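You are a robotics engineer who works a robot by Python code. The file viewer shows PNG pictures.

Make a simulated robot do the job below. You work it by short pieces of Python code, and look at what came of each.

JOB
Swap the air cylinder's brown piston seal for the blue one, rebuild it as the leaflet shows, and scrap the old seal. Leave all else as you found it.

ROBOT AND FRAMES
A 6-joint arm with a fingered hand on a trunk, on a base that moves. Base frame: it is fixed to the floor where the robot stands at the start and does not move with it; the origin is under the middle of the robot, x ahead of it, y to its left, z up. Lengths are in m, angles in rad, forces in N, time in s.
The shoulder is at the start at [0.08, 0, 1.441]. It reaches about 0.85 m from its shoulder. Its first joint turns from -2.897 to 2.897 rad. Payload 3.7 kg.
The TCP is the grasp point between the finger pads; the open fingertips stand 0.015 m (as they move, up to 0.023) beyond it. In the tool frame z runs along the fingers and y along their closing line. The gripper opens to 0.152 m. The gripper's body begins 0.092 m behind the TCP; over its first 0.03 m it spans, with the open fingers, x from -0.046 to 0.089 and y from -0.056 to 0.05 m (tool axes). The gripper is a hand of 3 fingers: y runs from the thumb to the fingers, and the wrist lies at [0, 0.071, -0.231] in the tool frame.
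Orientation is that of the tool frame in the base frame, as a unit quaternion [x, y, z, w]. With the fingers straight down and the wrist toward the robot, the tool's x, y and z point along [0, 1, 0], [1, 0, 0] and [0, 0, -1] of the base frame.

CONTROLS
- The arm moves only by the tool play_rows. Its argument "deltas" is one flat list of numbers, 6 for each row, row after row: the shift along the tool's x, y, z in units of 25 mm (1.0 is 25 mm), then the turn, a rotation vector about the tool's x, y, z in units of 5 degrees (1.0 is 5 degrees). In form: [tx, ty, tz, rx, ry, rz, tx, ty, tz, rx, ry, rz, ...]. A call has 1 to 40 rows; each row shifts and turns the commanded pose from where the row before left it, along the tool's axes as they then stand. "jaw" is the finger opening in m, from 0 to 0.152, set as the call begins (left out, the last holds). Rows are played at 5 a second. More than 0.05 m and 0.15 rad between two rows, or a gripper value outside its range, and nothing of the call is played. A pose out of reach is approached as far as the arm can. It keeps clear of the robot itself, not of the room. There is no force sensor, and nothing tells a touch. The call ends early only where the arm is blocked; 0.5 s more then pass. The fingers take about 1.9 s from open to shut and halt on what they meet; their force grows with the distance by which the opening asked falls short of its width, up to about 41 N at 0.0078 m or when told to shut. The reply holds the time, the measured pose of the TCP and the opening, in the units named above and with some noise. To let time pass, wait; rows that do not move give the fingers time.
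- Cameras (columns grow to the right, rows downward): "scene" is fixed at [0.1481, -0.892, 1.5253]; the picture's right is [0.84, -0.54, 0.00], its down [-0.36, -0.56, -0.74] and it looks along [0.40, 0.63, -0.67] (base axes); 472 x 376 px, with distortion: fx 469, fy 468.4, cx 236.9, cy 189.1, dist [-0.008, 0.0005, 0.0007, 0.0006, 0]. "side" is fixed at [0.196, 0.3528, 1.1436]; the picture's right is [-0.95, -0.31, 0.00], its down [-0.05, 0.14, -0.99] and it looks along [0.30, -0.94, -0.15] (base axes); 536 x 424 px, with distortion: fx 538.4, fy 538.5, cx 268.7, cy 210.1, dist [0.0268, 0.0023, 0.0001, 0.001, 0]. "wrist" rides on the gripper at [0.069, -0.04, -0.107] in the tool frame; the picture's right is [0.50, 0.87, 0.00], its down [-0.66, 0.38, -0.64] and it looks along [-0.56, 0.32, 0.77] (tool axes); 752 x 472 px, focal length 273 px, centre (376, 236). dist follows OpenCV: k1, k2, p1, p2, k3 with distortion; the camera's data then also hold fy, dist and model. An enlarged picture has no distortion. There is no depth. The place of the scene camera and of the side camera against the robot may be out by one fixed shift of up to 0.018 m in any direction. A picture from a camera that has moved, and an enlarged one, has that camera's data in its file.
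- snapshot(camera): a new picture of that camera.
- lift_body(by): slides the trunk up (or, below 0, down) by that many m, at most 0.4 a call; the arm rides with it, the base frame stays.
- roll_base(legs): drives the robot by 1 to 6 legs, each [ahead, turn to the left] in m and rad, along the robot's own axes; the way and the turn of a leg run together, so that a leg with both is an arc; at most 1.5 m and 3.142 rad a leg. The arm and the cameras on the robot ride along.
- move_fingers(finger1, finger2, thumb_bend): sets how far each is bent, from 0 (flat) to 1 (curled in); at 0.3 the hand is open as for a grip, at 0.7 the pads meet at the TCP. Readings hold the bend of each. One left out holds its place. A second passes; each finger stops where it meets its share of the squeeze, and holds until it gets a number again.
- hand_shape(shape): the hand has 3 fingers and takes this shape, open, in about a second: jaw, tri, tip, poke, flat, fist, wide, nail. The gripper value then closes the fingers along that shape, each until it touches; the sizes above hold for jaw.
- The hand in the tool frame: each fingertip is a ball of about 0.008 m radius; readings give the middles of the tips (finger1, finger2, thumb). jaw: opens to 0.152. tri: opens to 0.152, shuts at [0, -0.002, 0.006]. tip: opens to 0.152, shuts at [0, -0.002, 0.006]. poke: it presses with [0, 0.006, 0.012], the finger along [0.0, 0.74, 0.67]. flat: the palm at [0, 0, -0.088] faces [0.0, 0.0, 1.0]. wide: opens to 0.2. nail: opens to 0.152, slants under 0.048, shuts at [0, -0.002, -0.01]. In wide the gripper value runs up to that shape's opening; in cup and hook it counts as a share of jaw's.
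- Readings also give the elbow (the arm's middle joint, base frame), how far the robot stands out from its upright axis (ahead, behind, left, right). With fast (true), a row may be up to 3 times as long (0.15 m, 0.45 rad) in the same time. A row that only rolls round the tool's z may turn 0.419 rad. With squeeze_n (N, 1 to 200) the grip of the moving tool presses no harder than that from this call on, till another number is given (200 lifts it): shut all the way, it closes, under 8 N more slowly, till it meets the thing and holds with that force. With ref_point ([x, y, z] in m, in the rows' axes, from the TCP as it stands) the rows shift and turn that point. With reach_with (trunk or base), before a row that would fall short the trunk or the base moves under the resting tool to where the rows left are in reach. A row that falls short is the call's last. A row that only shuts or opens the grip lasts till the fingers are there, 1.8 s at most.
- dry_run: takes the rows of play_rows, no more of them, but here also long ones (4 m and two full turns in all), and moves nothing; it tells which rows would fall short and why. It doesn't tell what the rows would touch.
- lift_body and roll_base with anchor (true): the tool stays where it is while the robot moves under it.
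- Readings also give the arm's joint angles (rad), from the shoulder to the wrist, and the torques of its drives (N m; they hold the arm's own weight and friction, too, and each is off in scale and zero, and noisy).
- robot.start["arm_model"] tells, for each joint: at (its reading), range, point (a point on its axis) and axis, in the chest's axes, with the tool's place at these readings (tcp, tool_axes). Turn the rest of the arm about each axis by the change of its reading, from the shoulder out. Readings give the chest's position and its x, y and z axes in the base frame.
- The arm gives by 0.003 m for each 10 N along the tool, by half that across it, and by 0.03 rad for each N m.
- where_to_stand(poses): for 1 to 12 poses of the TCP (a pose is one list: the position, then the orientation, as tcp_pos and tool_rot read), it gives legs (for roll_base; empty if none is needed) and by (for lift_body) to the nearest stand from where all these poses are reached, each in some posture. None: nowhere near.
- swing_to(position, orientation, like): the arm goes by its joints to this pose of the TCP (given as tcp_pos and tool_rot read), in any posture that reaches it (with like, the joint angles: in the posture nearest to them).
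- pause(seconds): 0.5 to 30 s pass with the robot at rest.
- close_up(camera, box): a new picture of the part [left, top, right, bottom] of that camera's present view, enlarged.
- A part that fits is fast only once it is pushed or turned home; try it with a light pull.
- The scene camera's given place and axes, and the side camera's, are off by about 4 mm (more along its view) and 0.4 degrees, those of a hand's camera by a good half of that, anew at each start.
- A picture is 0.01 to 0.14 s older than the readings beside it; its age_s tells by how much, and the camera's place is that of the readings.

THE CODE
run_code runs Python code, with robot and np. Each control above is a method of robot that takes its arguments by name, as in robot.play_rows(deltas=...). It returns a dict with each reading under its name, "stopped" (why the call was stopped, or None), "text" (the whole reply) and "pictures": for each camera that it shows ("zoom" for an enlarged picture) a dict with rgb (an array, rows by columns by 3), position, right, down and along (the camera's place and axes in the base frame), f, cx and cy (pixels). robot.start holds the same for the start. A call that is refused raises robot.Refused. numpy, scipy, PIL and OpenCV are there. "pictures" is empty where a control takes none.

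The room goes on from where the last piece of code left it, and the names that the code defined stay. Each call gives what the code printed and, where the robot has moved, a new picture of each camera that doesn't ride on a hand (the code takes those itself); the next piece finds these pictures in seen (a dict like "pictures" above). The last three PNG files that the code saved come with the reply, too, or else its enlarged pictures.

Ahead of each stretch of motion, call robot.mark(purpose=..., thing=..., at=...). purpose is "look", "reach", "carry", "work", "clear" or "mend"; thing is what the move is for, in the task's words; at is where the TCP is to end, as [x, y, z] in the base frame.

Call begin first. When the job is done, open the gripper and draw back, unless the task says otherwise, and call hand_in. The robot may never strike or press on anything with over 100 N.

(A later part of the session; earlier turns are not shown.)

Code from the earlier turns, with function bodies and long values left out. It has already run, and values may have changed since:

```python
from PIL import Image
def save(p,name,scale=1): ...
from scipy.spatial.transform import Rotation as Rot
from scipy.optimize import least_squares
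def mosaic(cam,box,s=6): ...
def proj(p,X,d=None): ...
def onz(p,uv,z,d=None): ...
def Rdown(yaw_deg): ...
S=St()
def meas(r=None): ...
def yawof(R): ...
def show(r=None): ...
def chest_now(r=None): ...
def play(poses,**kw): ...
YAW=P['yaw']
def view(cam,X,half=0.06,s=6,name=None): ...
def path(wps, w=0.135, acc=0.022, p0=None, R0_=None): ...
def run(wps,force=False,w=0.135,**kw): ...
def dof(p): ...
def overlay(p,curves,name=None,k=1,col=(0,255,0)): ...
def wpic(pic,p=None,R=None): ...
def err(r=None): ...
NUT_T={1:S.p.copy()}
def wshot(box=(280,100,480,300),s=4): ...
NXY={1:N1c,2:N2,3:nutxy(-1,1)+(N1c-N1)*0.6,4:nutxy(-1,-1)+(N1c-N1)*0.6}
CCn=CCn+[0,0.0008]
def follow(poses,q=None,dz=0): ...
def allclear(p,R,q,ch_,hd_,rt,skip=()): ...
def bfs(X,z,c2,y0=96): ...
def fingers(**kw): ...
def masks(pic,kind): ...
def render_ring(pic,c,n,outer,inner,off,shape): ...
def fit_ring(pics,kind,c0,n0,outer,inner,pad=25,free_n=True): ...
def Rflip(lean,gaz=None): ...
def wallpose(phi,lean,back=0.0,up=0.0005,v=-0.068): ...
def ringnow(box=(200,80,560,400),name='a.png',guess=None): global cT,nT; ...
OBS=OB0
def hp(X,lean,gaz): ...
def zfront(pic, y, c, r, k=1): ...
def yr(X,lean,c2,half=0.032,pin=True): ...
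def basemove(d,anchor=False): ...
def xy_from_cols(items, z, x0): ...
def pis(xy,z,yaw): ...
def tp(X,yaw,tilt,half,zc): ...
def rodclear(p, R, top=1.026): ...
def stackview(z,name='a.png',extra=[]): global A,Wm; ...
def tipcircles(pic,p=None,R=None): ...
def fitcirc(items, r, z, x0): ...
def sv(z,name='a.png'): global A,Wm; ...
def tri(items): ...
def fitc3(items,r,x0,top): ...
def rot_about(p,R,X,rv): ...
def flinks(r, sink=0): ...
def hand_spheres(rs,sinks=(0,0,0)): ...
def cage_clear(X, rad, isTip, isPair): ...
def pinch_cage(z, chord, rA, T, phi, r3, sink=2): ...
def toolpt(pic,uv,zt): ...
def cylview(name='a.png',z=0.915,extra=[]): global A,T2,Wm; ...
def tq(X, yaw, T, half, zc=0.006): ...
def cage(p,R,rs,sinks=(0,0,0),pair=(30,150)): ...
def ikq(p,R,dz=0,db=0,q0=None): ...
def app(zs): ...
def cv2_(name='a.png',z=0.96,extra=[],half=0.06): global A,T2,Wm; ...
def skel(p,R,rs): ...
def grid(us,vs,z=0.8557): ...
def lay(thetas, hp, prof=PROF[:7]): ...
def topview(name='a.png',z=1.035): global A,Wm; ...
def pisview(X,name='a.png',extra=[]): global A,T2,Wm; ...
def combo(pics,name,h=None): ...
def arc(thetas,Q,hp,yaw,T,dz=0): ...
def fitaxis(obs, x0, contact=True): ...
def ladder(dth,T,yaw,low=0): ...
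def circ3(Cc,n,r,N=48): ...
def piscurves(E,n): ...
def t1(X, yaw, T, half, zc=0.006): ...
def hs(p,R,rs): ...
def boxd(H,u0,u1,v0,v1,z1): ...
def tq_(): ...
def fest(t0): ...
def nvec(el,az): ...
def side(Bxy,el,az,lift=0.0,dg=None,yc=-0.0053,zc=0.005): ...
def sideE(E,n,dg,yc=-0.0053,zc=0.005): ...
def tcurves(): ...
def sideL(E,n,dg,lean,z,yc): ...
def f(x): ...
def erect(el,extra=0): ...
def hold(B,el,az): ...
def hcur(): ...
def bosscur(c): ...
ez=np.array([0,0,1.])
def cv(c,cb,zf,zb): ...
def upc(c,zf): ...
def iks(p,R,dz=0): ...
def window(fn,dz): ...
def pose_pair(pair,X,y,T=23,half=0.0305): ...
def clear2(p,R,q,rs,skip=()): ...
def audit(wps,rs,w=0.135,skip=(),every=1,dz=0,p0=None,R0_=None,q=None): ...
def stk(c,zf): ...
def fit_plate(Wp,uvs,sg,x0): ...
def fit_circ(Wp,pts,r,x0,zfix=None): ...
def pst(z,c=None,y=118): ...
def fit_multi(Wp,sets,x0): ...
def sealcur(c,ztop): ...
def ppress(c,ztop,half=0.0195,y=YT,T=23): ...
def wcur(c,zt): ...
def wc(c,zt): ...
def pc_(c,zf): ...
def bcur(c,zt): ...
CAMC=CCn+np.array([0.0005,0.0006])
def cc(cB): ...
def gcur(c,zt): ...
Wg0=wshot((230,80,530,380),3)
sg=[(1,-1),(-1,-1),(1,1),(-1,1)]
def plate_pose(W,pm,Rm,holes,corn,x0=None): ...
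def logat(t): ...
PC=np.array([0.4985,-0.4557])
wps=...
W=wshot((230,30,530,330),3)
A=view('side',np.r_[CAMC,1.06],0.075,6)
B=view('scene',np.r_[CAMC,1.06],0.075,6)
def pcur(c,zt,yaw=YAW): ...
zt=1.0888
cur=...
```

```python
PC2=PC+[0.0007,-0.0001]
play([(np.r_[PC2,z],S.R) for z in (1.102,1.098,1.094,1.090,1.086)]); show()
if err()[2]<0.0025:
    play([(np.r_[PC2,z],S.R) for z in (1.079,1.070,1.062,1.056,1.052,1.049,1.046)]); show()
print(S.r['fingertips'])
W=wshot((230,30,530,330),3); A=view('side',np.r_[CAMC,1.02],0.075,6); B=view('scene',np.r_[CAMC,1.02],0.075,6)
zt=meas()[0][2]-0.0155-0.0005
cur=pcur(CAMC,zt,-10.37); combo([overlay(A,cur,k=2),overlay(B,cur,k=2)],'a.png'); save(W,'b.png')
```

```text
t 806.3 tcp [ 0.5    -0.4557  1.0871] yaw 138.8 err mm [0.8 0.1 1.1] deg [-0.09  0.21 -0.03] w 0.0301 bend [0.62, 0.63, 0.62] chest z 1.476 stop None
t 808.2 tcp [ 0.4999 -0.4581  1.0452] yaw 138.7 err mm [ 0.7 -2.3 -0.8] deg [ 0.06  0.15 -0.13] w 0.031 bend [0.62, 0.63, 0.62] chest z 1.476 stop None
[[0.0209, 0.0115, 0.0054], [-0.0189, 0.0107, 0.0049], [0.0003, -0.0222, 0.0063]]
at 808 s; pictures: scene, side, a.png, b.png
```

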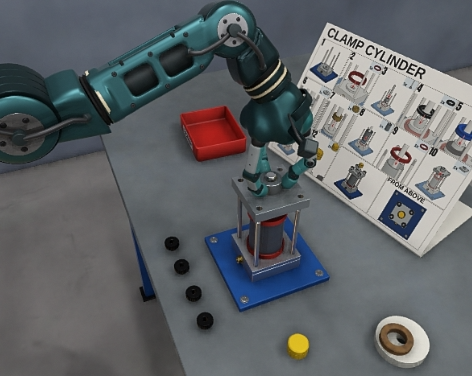

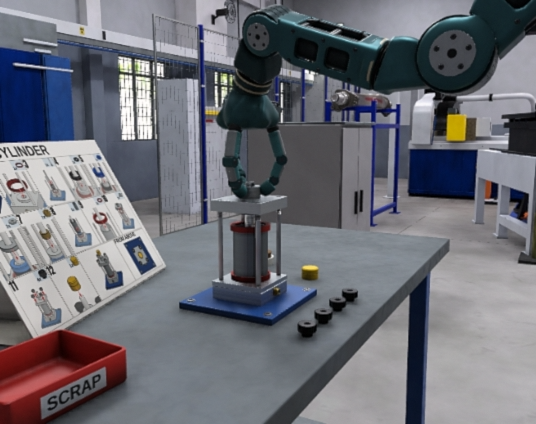

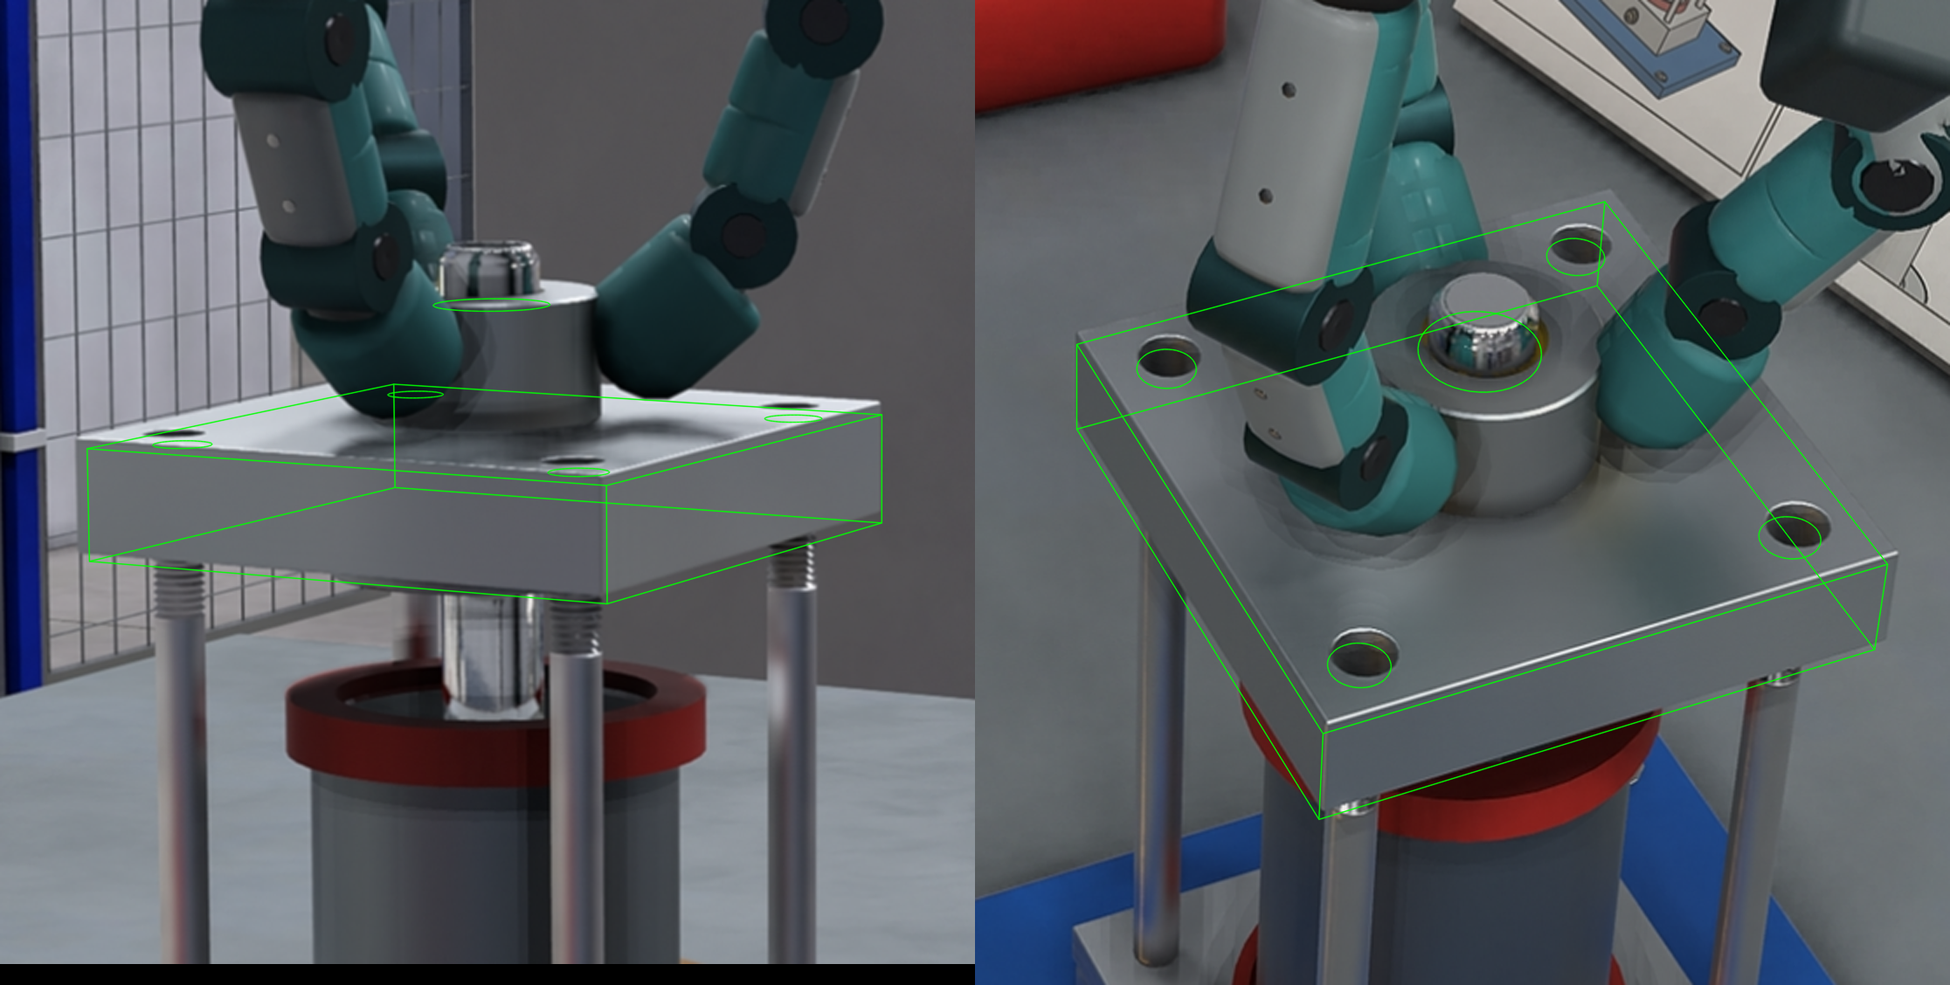

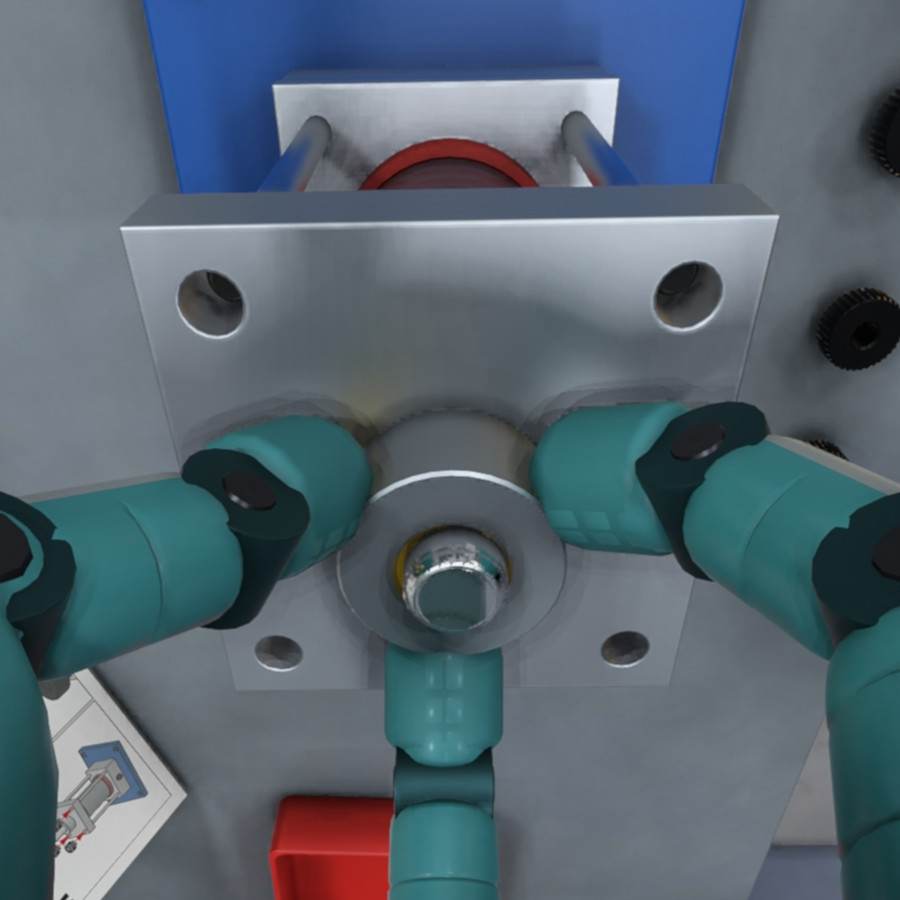

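```python
PC3=PC2+[-0.0007,0.0002]
play([(np.r_[PC3,z],S.R) for z in (1.041,1.035,1.030,1.026,1.023,1.0205)]); show(); t0=tq_()
A1=view('side',np.r_[CAMC,1.0],0.075,6)
robot.mark(purpose='work',thing='top plate',at=[PC3[0],PC3[1],1.0205])
play([(np.r_[PC3,z],S.R) for z in (1.018,1.016,1.0145)]); show(); print(fest(t0).round(1),S.r['fingertips'])
W=wshot((230,30,530,330),3); A=view('side',np.r_[CAMC,1.0],0.075,6); B=view('scene',np.r_[CAMC,1.0],0.075,6)
cur=pcur(CAMC,1.0058,-10.37); combo([overlay(A1,cur,k=2),overlay(A,cur,k=2)],'a.png'); save(W,'b.png')
```

```text
t 810.6 tcp [ 0.4993 -0.4564  1.0213] yaw 138.7 err mm [ 0.8 -0.8  0.8] deg [ 0.    0.   -0.13] w 0.0293 bend [0.63, 0.64, 0.63] chest z 1.476 stop None
t 811.7 tcp [ 0.4993 -0.4567  1.0198] yaw 138.8 err mm [ 0.8 -1.1  5.3] deg [-0.11 -0.3  -0.03] w 0.0302 bend [0.63, 0.64, 0.63] chest z 1.4759 stop None
[  1.9  -0.2 -10.1] [[0.0192, 0.012, 0.0047], [-0.0173, 0.01, 0.0051], [-0.0004, -0.0204, 0.0057]]
at 812 s; pictures: scene, side, a.png, b.png
```

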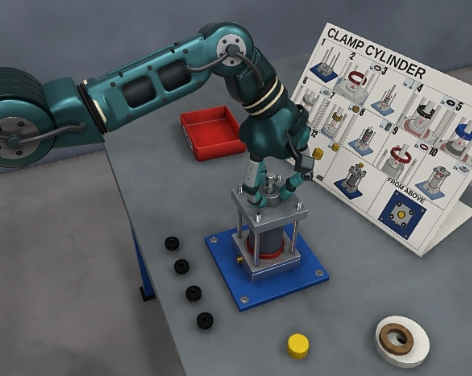

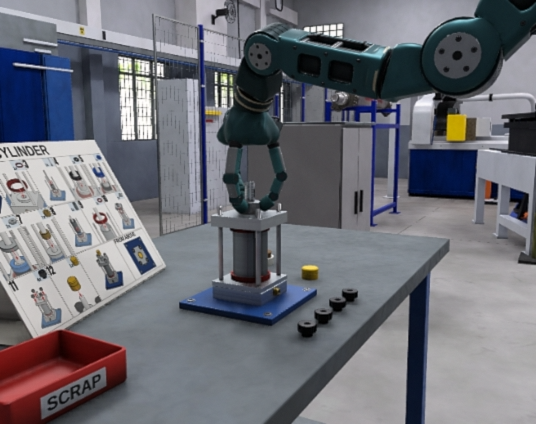

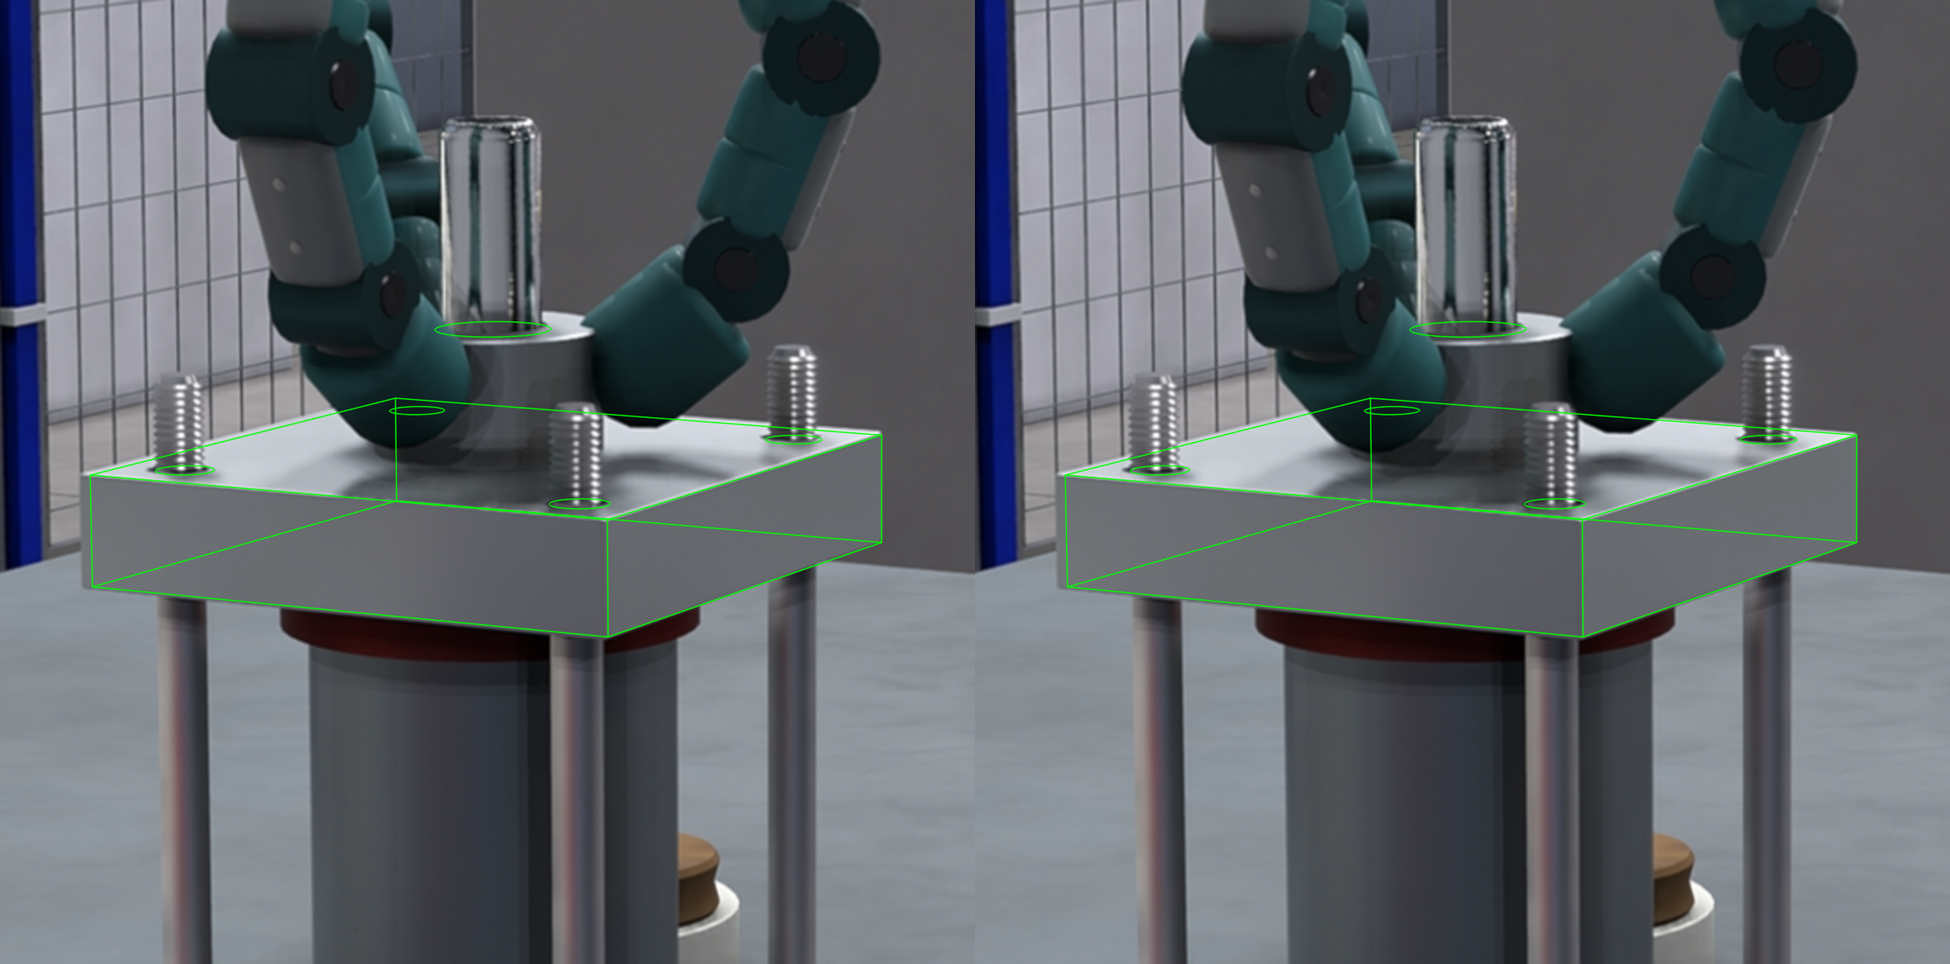

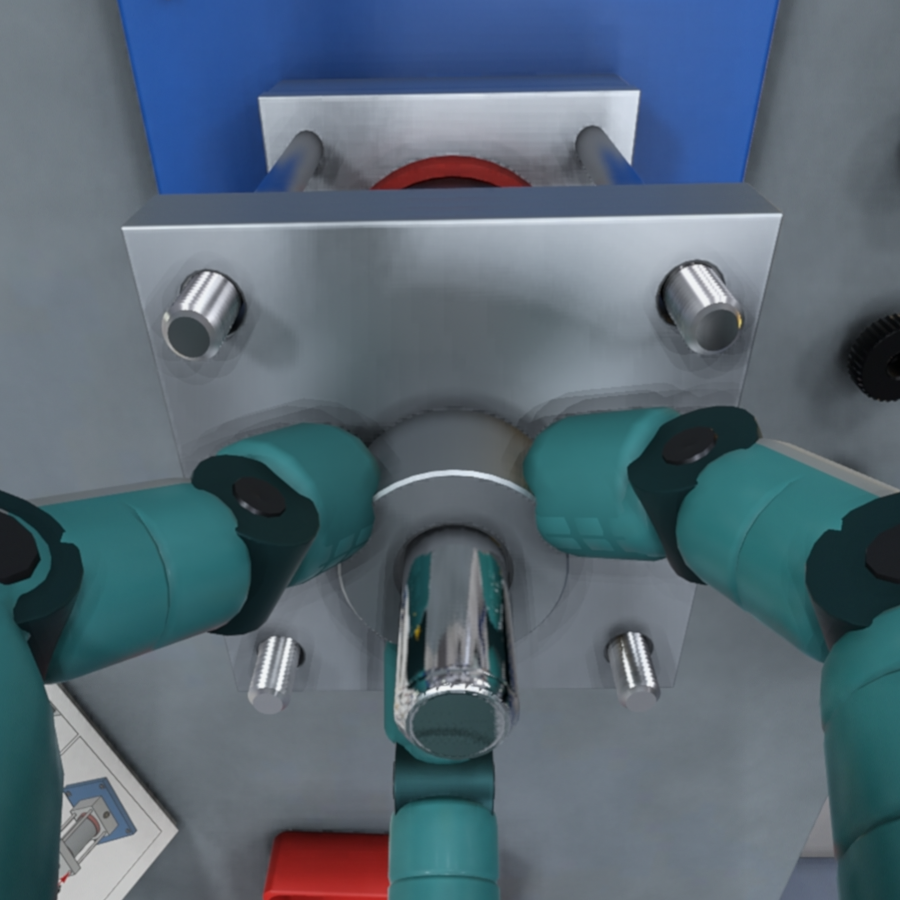

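```python
print(NXY,NUT_T)
m=mosaic('scene',[270,110,430,240],6); save(m,'a.png',1.8)
m=mosaic('side',[0,250,110,345],6); save(m,'b.png',1.8)
```

```text
{1: array([ 0.5245335 , -0.49960671]), 2: array([ 0.53683988, -0.43021409]), 3: array([ 0.4687865 , -0.41823329]), 4: array([ 0.45631329, -0.4863735 ])} {1: array([ 0.33865703, -0.52039798,  0.8728    ]), 2: array([ 0.34946064, -0.46137865,  0.8724    ]), 3: array([ 0.36026425, -0.40235931,  0.8725    ]), 4: array([ 0.37106786, -0.34333998,  0.8732    ])}
at 812 s; pictures: a.png, b.png
```

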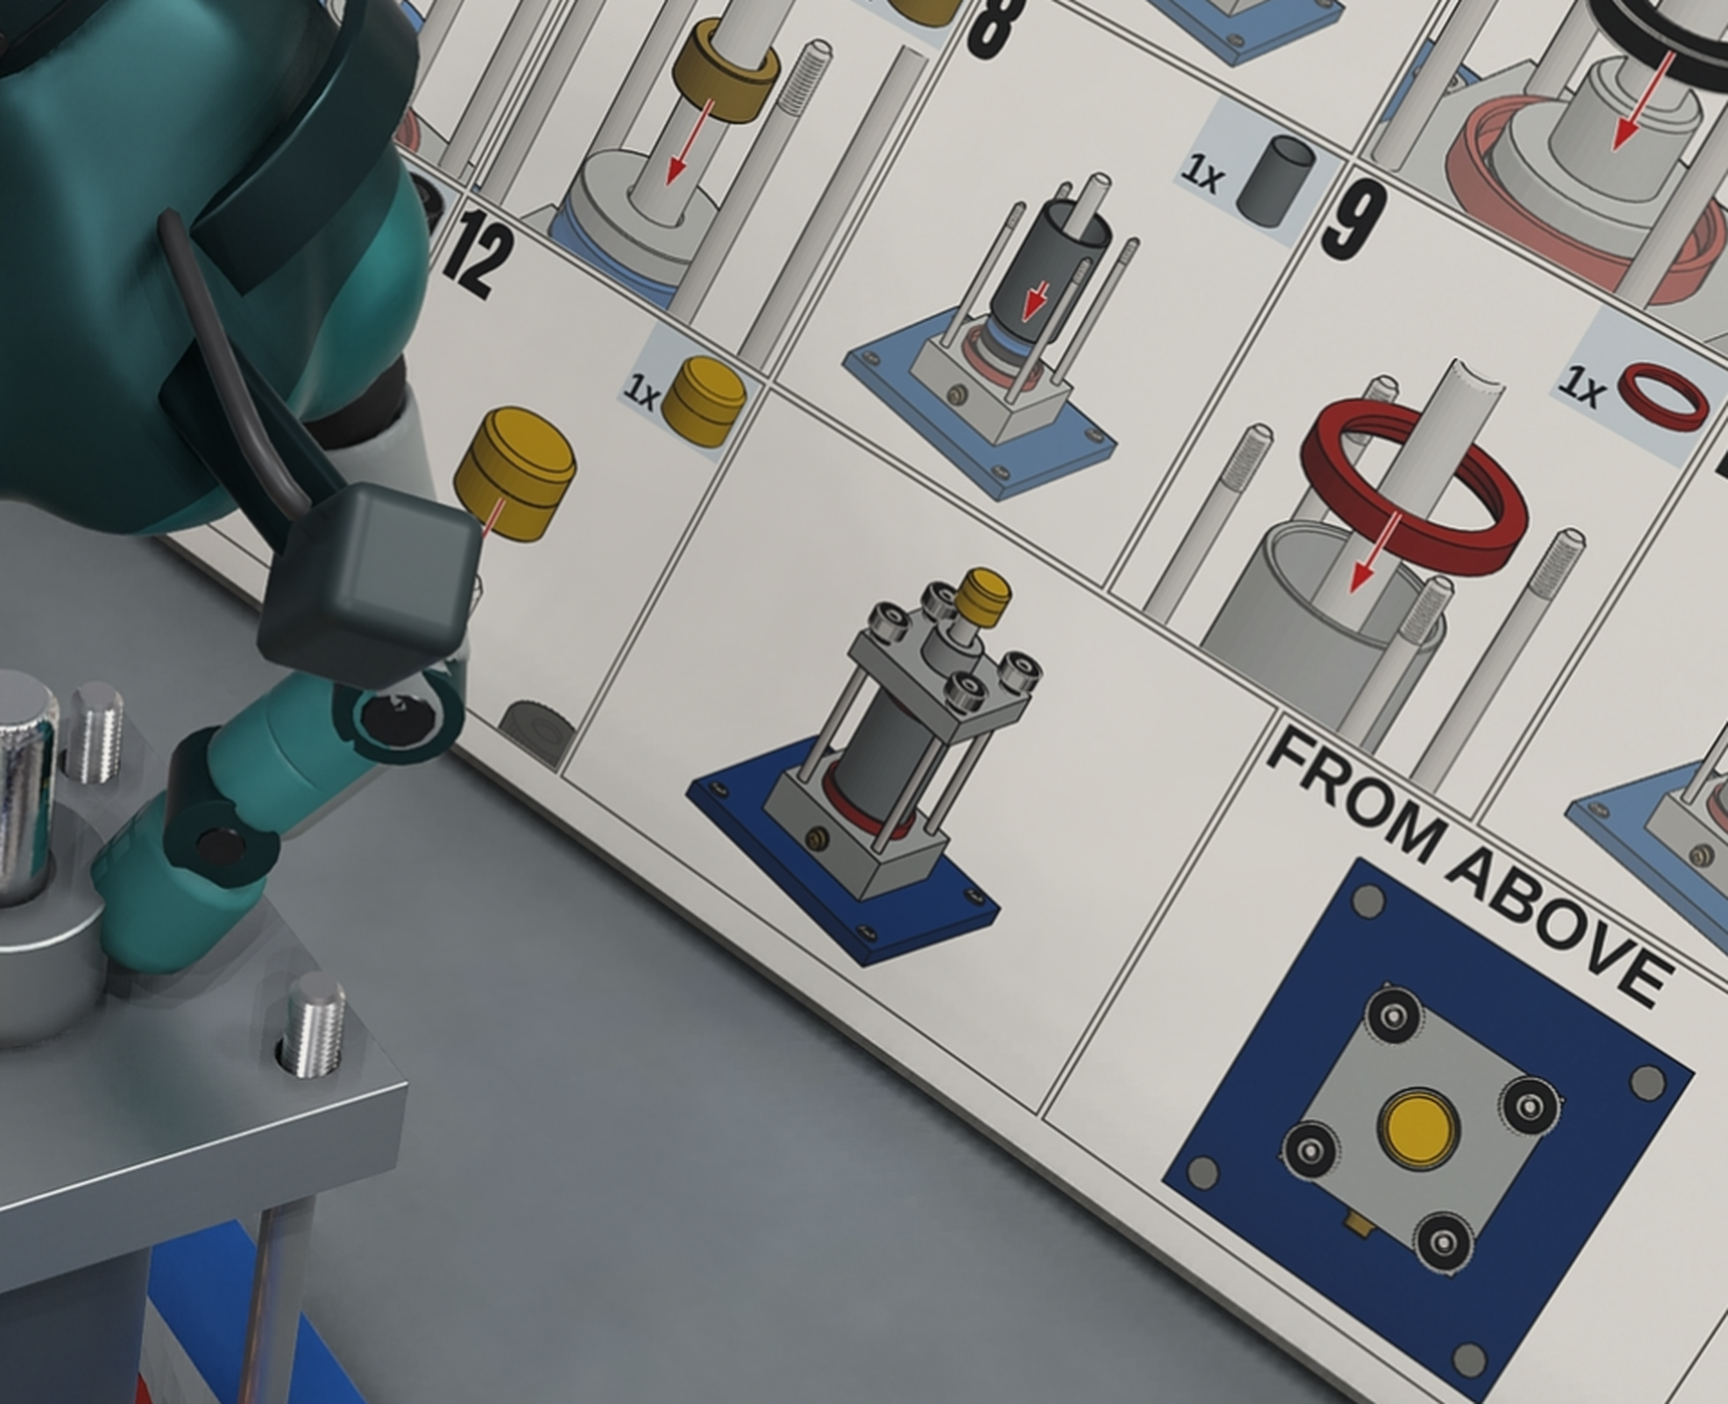

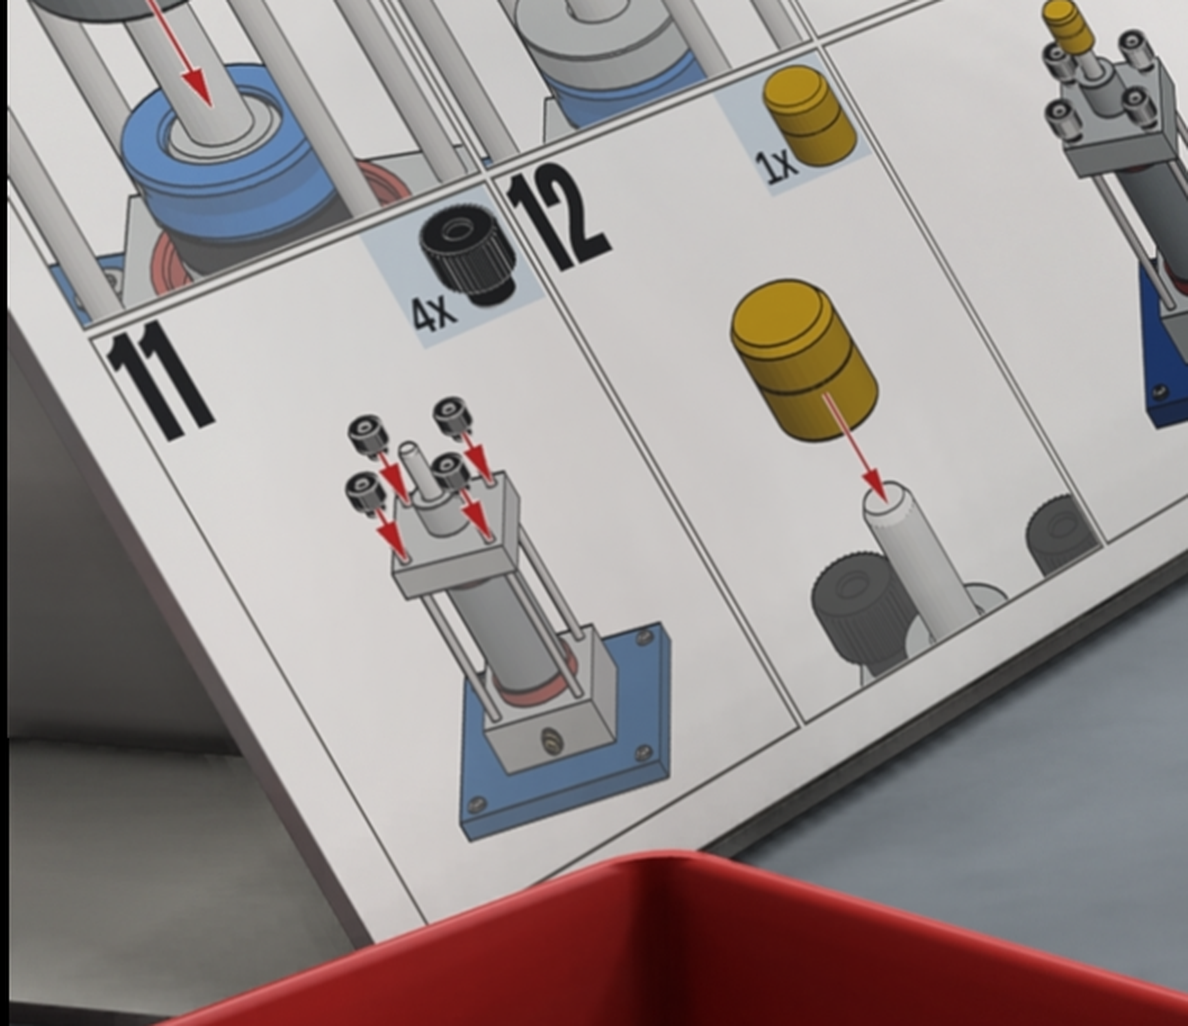

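```python
last=None
for p_,R_,r_ in S.log:
    t=r_['time_s']
    if t>400: break
    k=min(NXY,key=lambda k:np.linalg.norm(NXY[k]-p_[:2])) if isinstance(NXY,dict) else None
    near=np.linalg.norm(NXY[k]-p_[:2])<0.01 and p_[2]<1.035
    key=(k,) if near else None
    cnt=globals().get('_c',0)
    _c=cnt+1 if (key==last and key) else 0
    if (not near) or _c<5 or _c%14==0: print(t,p_.round(4),round(yawof(R_),1),((np.array(r_['tcp_pos'])-p_)*1000).round(1),r_['gripper_width'],np.round(r_['robot x, y, heading'],3),k if near else '',_c)
    last=key
    if t>335: break
```

```text
6.0 [0.575 0.08  1.15 ] 140.0 [-0.6  1.   1.4] 0.0555 [-0.002 -0.001 -0.   ]  0
17.4 [ 0.4975 -0.458   1.06  ] 121.0 [ 2.2  1.9 -0.4] 0.0555 [-0.067 -0.336 -0.326]  0
19.7 [ 0.4975 -0.458   1.06  ] 121.0 [ 0.8  2.3 -2.1] 0.0284 [-0.067 -0.336 -0.326]  0
22.2 [ 0.4965 -0.4582  1.115 ] 121.0 [ 1.4  2.3 -1.3] 0.0269 [-0.067 -0.336 -0.326]  0
25.1 [ 0.4356 -0.6296  0.875 ] 116.0 [ 1.7  1.6 -1.5] 0.0262 [-0.067 -0.336 -0.326]  0
26.0 [ 0.4356 -0.6296  0.871 ] 116.0 [ 2.   3.5 -0.7] 0.0258 [-0.067 -0.336 -0.326]  0
27.4 [ 0.4356 -0.6296  0.871 ] 116.0 [ 1.8  3.7 -0.8] 0.0443 [-0.067 -0.336 -0.326]  0
28.5 [ 0.4356 -0.6296  0.93  ] 116.0 [ 1.4  0.8 -2.2] 0.0452 [-0.067 -0.336 -0.326]  0
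30.6 [ 0.5243 -0.4985  1.048 ] 97.0 [-0.   2.8  0.2] 0.0338 [-0.067 -0.336 -0.326]  0
31.5 [ 0.525  -0.5011  1.0255] 97.0 [ 1.1  2.6 -0.1] 0.0338 [-0.067 -0.336 -0.326] 1 0
31.9 [ 0.5245 -0.5004  1.0255] 97.0 [3.  3.3 0.5] 0.0338 [-0.067 -0.336 -0.326] 1 1
33.0 [ 0.5245 -0.5004  1.0255] 97.0 [2.8 3.3 0.4] 0.0205 [-0.067 -0.336 -0.326] 1 2
34.6 [ 0.5245 -0.5004  1.0255] 154.0 [2.5 3.  0.8] 0.021 [-0.067 -0.336 -0.326] 1 3
37.0 [ 0.5245 -0.5004  1.0255] 97.0 [ 2.   1.8 -1.7] 0.0337 [-0.067 -0.336 -0.326] 1 4
62.3 [ 0.5245 -0.5004  1.0262] 97.0 [ 1.7  2.2 -1.1] 0.0322 [-0.067 -0.336 -0.326] 1 14
98.3 [ 0.5245 -0.5004  1.0278] 97.0 [ 1.8  2.2 -1.4] 0.0335 [-0.067 -0.336 -0.326] 1 28
134.4 [ 0.5245 -0.5004  1.085 ] 140.0 [ 1.2  2.4 -3.2] 0.0215 [-0.067 -0.336 -0.326]  0
137.6 [ 0.3387 -0.5204  0.875 ] 115.0 [ 0.8  2.2 -0.9] 0.0216 [-0.067 -0.336 -0.326]  0
138.2 [ 0.3387 -0.5204  0.8728] 115.0 [ 1.6  3.6 -0.3] 0.0216 [-0.067 -0.336 -0.326]  0
142.7 [ 0.5369 -0.4315  1.046 ] 70.0 [ 2.5  2.4 -1.4] 0.0337 [-0.067 -0.336 -0.326]  0
143.6 [ 0.5368 -0.431   1.0262] 70.0 [ 2.8  2.3 -2.9] 0.0337 [-0.067 -0.336 -0.326] 2 0
145.9 [ 0.5368 -0.431   1.0262] 122.0 [ 2.3  1.9 -1.7] 0.0199 [-0.067 -0.336 -0.326] 2 1
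147.9 [ 0.5368 -0.431   1.0262] 95.0 [1.6 1.2 0.2] 0.0334 [-0.067 -0.336 -0.326] 2 2
151.0 [ 0.5368 -0.431   1.0245] 95.0 [2.8 1.6 1.2] 0.0339 [-0.067 -0.336 -0.326] 2 3
154.1 [ 0.5368 -0.431   1.024 ] 95.0 [ 2.2  2.4 -1.2] 0.0315 [-0.067 -0.336 -0.324] 2 4
172.6 [ 0.537  -0.4312  1.0256] 126.0 [ 1.8  2.4 -2.3] 0.0204 [-0.067 -0.336 -0.326] 2 14
198.4 [ 0.5367 -0.431   1.0273] 126.0 [ 1.4  2.1 -1.3] 0.0205 [-0.067 -0.336 -0.326] 2 28
223.9 [ 0.537  -0.4313  1.0308] 126.0 [ 1.4  2.7 -1.1] 0.0234 [-0.067 -0.336 -0.326] 2 42
227.1 [ 0.3495 -0.4614  0.8748] 118.0 [ 2.   0.7 -0.2] 0.0234 [-0.067 -0.336 -0.326]  0
227.6 [ 0.3495 -0.4614  0.8724] 118.0 [ 1.8  2.4 -0. ] 0.0234 [-0.067 -0.336 -0.326]  0
231.0 [ 0.4688 -0.419   1.085 ] 97.0 [ 1.6  2.8 -2. ] 0.034 [-0.067 -0.336 -0.326]  0
235.1 [ 0.4688 -0.419   1.025 ] 45.0 [ 1.   1.6 -1.9] 0.034 [-0.117 -0.32  -0.318] 3 0
237.1 [ 0.4688 -0.419   1.0252] 97.0 [ 1.6  3.5 -2.1] 0.0229 [-0.117 -0.32  -0.318] 3 1
238.9 [ 0.4688 -0.419   1.0249] 45.0 [ 2.1  1.5 -1.1] 0.0311 [-0.117 -0.32  -0.318] 3 2
240.8 [ 0.4689 -0.4192  1.0251] 97.0 [ 0.3  2.  -2.5] 0.0229 [-0.117 -0.32  -0.318] 3 3
243.2 [ 0.4688 -0.419   1.0251] 45.0 [ 2.3  0.3 -1.9] 0.03 [-0.117 -0.32  -0.318] 3 4
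260.7 [ 0.4688 -0.419   1.026 ] 45.0 [ 1.   0.7 -0.9] 0.0303 [-0.117 -0.32  -0.318] 3 14
288.7 [ 0.4688 -0.419   1.0272] 45.0 [ 1.   0.9 -1.7] 0.0303 [-0.117 -0.32  -0.318] 3 28
314.8 [ 0.4688 -0.419   1.0285] 45.0 [ 0.   1.7 -0.7] 0.0307 [-0.117 -0.32  -0.318] 3 42
323.2 [ 0.3603 -0.4024  0.8725] 118.0 [ 1.7  4.1 -1.7] 0.0196 [-0.117 -0.32  -0.318]  0
326.6 [ 0.4563 -0.4872  1.045 ] 124.0 [ 0.3  3.1 -1.8] 0.0307 [-0.117 -0.32  -0.318]  0
327.5 [ 0.4563 -0.4872  1.0255] 122.0 [ 2.3  1.4 -1. ] 0.0307 [-0.117 -0.32  -0.318] 4 0
329.1 [ 0.4563 -0.4872  1.0257] 156.5 [ 2.7  1.9 -1.4] 0.0198 [-0.117 -0.32  -0.318] 4 1
330.6 [ 0.4563 -0.4872  1.0256] 122.0 [1.4 0.4 0.9] 0.0295 [-0.117 -0.32  -0.318] 4 2
332.3 [ 0.4563 -0.4874  1.0263] 156.5 [1.6 2.8 0. ] 0.0209 [-0.117 -0.32  -0.318] 4 3
333.8 [ 0.4563 -0.4872  1.0257] 122.0 [1.5 2.3 0.1] 0.0295 [-0.117 -0.32  -0.318] 4 4
at 812 s; pictures: none, as the robot has not moved
```

```python
ch,hd=chest_now(); print(ch,hd)
for k in (1,2,3,4):
    ok=[y for y in range(0,260,1) if iks(np.r_[NXY[k],1.027],Rdown(y),0)[1]<3e-4]
    d=CCn-NXY[k]; az=np.degrees(np.arctan2(d[1],d[0]))
    print(k,(min(ok),max(ok),len(ok)),'gap centres',sorted([round((az+120*i)%360,1) for i in range(3)]))
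for k in (1,2,3,4):
    ok=[y for y in range(0,260,2) if iks(NUT_T[k],Rdown(y),0)[1]<3e-4]; print('table',k,min(ok),max(ok))
```

```text
[-0.119  -0.318   1.4759] -0.3204540304417144
1 (98, 158, 61) gap centres [np.float64(4.3), np.float64(124.3), np.float64(244.3)]
2 (103, 165, 63) gap centres [np.float64(95.4), np.float64(215.4), np.float64(335.4)]
3 (43, 164, 122) gap centres [np.float64(64.5), np.float64(184.5), np.float64(304.5)]
4 (37, 157, 121) gap centres [np.float64(34.4), np.float64(154.4), np.float64(274.4)]
table 1 14 150
table 2 2 158
table 3 2 166
table 4 30 174
at 812 s; pictures: none, as the robot has not moved
```

```python
ch0=ch.copy(); gapsC={1:(124.3,),2:(95.4,),3:(64.5,184.5),4:(34.4,154.4)}
for d in (-0.10,-0.07,-0.05,-0.03,0,0.03,0.05,0.08,0.11,0.15):
    ch=ch0+d*np.array([np.cos(hd),np.sin(hd),0]); o=[]
    for k in (1,2,3,4):
        for g in gapsC[k]:
            ok=[y for y in np.arange(g-31,g+31.1,2) if iks(np.r_[NXY[k],1.03],Rdown(y),0)[1]<3e-4]
            o.append('%d:%s'%(k,'%d-%d(%d)'%(min(ok),max(ok),max(ok)-min(ok)) if ok else '-'))
    print(d,o)
ch=ch0.copy()
print([j['range'] for j in robot.start['arm_model']['joints']] if isinstance(robot.start['arm_model'],dict) and 'joints' in robot.start['arm_model'] else robot.start['arm_model'])
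```

```text
-0.1 ['1:-', '2:-', '3:-', '3:153-163(10)', '4:-', '4:125-157(32)']
-0.07 ['1:-', '2:-', '3:-', '3:153-163(10)', '4:-', '4:123-157(34)']
-0.05 ['1:-', '2:-', '3:85-95(10)', '3:153-163(10)', '4:-', '4:123-157(34)']
-0.03 ['1:125-155(30)', '2:-', '3:69-95(26)', '3:153-163(10)', '4:65-65(0)', '4:123-155(32)']
0 ['1:97-155(58)', '2:102-126(24)', '3:41-95(54)', '3:153-163(10)', '4:35-65(30)', '4:123-155(32)']
0.03 ['1:93-155(62)', '2:78-126(48)', '3:65-95(30)', '3:153-163(10)', '4:55-65(10)', '4:123-155(32)']
0.05 ['1:93-155(62)', '2:64-126(62)', '3:73-95(22)', '3:153-165(12)', '4:63-65(2)', '4:123-155(32)']
0.08 ['1:93-155(62)', '2:64-126(62)', '3:81-95(14)', '3:153-165(12)', '4:-', '4:123-155(32)']
0.11 ['1:93-155(62)', '2:70-126(56)', '3:87-95(8)', '3:153-165(12)', '4:-', '4:123-155(32)']
0.15 ['1:93-155(62)', '2:82-126(44)', '3:93-95(2)', '3:153-167(14)', '4:-', '4:123-157(34)']
{'at': [1.31353, 0.66706, 0.0, 1.2418, -0.7491, -1.99142, -1.60308], 'range': [[-2.86234, 2.86234], [-1.15192, 2.16421], [0.0, 0.0], [0.03491, 2.56563], [-2.86234, 2.86234], [-2.00713, 0.95993], [-3.00197, 3.00197]], 'point': [[0.08, 0.0003, 0.0983], [0.08, 0.0002, 0.0001], [0.0961, -0.061, -0.0804], [0.1407, -0.2307, -0.2463], [0.1638, -0.3183, -0.2516], [0.2065, -0.4807, -0.1925], [0.1615, -0.4807, -0.2462]], 'axis': [[0.0, -0.0002, -1.0], [-0.9671, -0.2544, 0.0001], [0.0, 0.0, 0.0], [-0.9671, -0.2544, 0.0001], [0.24, -0.9123, 0.332], [-0.7657, 0.0323, 0.6424], [-0.6427, -0.0003, -0.7661]], 'slides': [False, False, False, False, False, False, False], 'tcp': [0.1358, -0.4807, -0.4231], 'tool_axes': [[-0.0001, 1.0, -0.0003], [1.0, 0.0001, 0.0001], [0.0001, -0.0003, -1.0]]}
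at 812 s; pictures: none, as the robot has not moved
```

```python
OBS.pop('gasket',None); OBS.pop('plate',None); OBS.pop('seal',None)
OBS['cyl']=(OBS['cyl'][0],0.066,1.021)
Bn=view('scene',NUT_T[2]+[0.005,0.03,0],0.12,5)
overlay(Bn,[circ3(np.r_[NUT_T[k][:2]+[0.0015,0.0015],0.8741],ez,0.0125) for k in (1,2,3,4)],'b.png',k=1.5)
p1=np.r_[PC3,1.0215]; R1=Rdown(138.8)
T=NUT_T[3]
wps=[(np.r_[PC3,1.094],Rdown(136),0.025,0.025),(np.r_[T[:2],1.085],Rdown(112),0.07,0.04),(np.r_[T[:2],0.897],Rdown(100),0,0.035)]
Q=audit(wps,[0.028]*3,p0=p1,R0_=R1)
for p,R in path(wps,p0=p1,R0_=R1): print(p.round(3),end=' ')
```

```text
12 rows rod-15 rod-8 rod16 rod35 cyl54 cyl63 cyl67 cyl57 cyl49 cyl45 nut330 nut38
q range [-0.35  0.27  0.    1.23 -0.69 -1.81 -2.56] [-0.19  0.67  0.    1.81 -0.39 -1.29 -1.69] max step 0.17
[ 0.498 -0.456  1.041] [ 0.498 -0.456  1.065] [ 0.491 -0.453  1.089] [ 0.457 -0.44   1.091] [ 0.422 -0.426  1.089] [ 0.388 -0.413  1.079] [ 0.367 -0.405  1.052] [ 0.36  -0.402  1.019] [ 0.36  -0.402  0.986] [ 0.36  -0.402  0.952] [ 0.36  -0.402  0.919] [ 0.36  -0.402  0.897]
at 812 s; pictures: b.png
```

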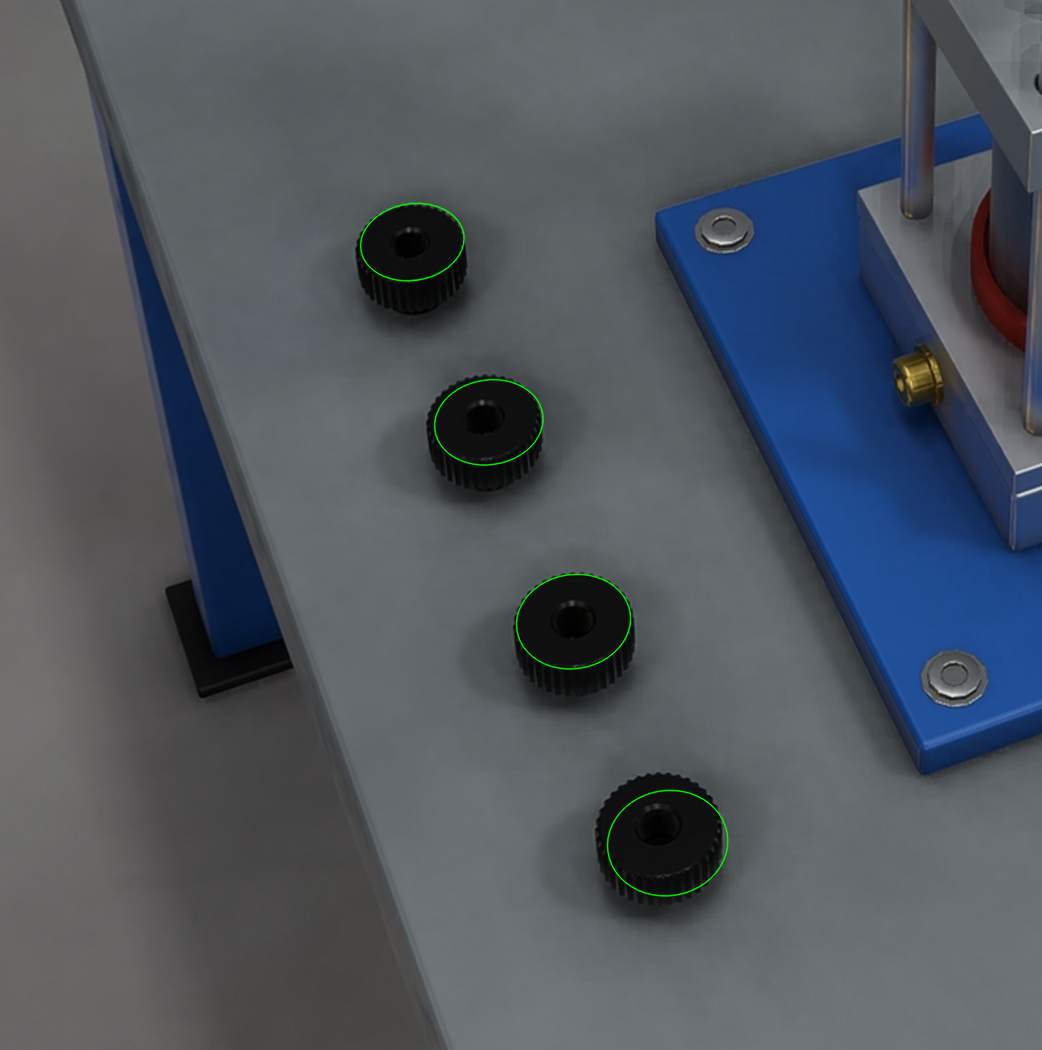

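```python
NC={k:onz(Bn,(np.array(uv)+0.5)/1.5-0.5,0.8741)[:2] for k,uv in {4:(409.5,242),3:(483.5,417),2:(573,620),1:(658,826)}.items()}
print({k:((NC[k]-NUT_T[k][:2])*1000).round(1) for k in NC})
robot.mark(purpose='clear',thing='top plate',at=[PC3[0],PC3[1],1.094])
T3=NC[3]+[-0.0008,-0.0012]
wps=[(np.r_[PC3,1.098],Rdown(136),0.025,0.025),(np.r_[T3,1.085],Rdown(112),0.07,0.04),(np.r_[T3,0.895],Rdown(100),0,0.035)]
pl=[(p1,R1),(p1,R1)]+path(wps,p0=p1,R0_=R1)
play(pl[:6],jaw=0.044)
robot.mark(purpose='reach',thing='third thumb nut',at=[T3[0],T3[1],0.8745])
play(pl[6:],jaw=0.035); show(); print(S.r['fingertips'])
W=wshot((300,120,460,280),5); pm,Rm=meas()
overlay(wpic(W,pm,Rm),[circ3(np.r_[pm[:2],0.8741],ez,r) for r in (0.013,0.004)],'a.png')
```

```text
{4: array([-8.5,  5.6]), 3: array([-8.1,  6. ]), 2: array([-7.5,  3.2]), 1: array([-7.1,  6.3])}
t 816.1 tcp [ 0.3521 -0.3965  0.8948] yaw 100.1 err mm [ 0.7  1.1 -0.2] deg [ 0.48 -0.19  0.1 ] w 0.0348 bend [0.61, 0.61, 0.61] chest z 1.477 stop None
[[0.0208, 0.0131, 0.0056], [-0.0214, 0.0136, 0.0062], [0.0006, -0.0269, 0.0062]]
at 816 s; pictures: scene, side, a.png
```

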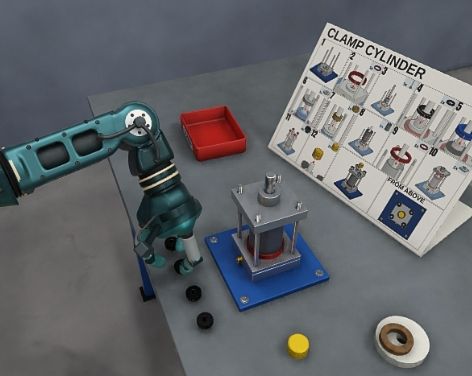

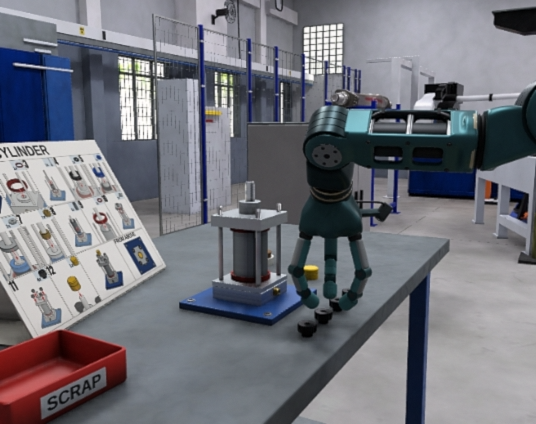

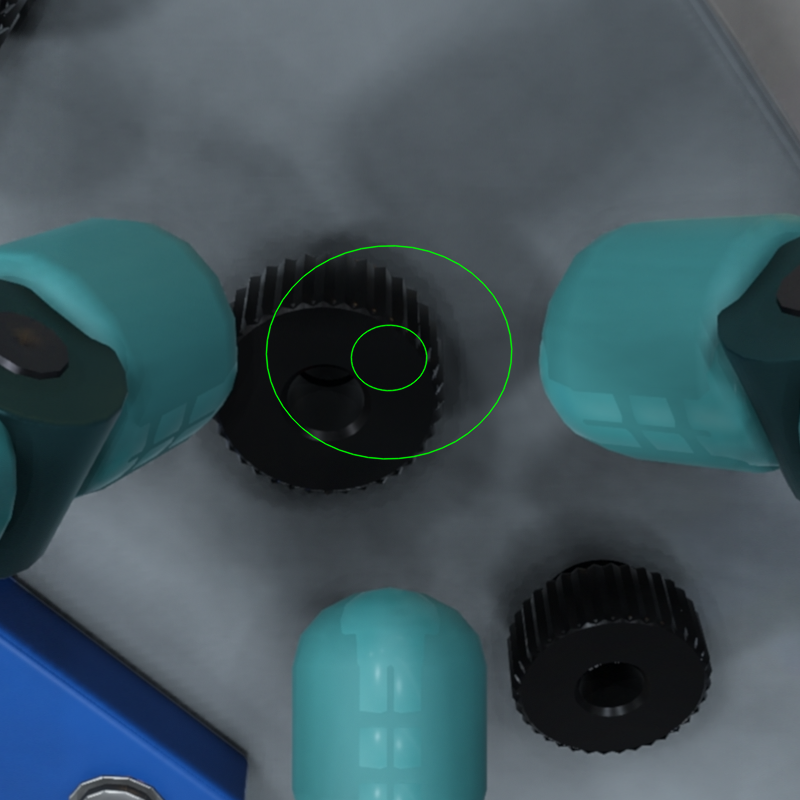

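```python
Wp=wpic(W,pm,Rm)
X3=onz(Wp,(325.5,402),0.8741); X4=onz(Wp,(609,684),0.8741); print(X3.round(4),X4.round(4),NUT_T[3],NUT_T[4],pm)
def onz_c(pic,uv,z):
    s=least_squares(lambda x:(proj(pic,np.r_[x/1000,z],dof(pic))[0]-uv),[400,-450]); return s.x/1000
NC={k:onz_c(Bn,(np.array(uv)+0.5)/1.5-0.5,0.8741) for k,uv in {4:(409.5,242),3:(483.5,417),2:(573,620),1:(658,826)}.items()}
print({k:((NC[k]-NUT_T[k][:2])*1000).round(1) for k in NC})
```

```text
[ 0.3607 -0.3982  0.8741] [ 0.3709 -0.3432  0.8741] [ 0.36026425 -0.40235931  0.8725    ] [ 0.37106786 -0.34333998  0.8732    ] [ 0.3521 -0.3965  0.8948]
{4: array([0.9, 1.6]), 3: array([1.1, 3.2]), 2: array([1.6, 1.6]), 1: array([1.8, 5.8])}
at 816 s; pictures: none, as the robot has not moved
```

```python
T3=np.array([0.3600,-0.4000])
robot.mark(purpose='reach',thing='third thumb nut',at=[T3[0],T3[1],0.8745])
run([(np.r_[T3,0.8915],Rdown(100),0.004,0.008),(np.r_[T3,0.8745],Rdown(100),0,0.008)])
W=wshot((300,120,460,280),5); pm,Rm=meas(); A=view('side',np.r_[T3,0.872],0.04,6)
combo([overlay(wpic(W,pm,Rm),[circ3(np.r_[pm[:2],0.8741],ez,r) for r in (0.013,0.004)]),Image.fromarray(A['rgb']).resize((800,800),Image.LANCZOS)],'a.png')
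```

```text
t 817.3 tcp [ 0.3615 -0.3993  0.8745] yaw 100.1 err mm [1.5 0.7 0. ] deg [ 0.48 -0.19  0.1 ] w 0.0348 bend [0.61, 0.61, 0.61] chest z 1.477 stop None
at 817 s; pictures: scene, side, a.png
```

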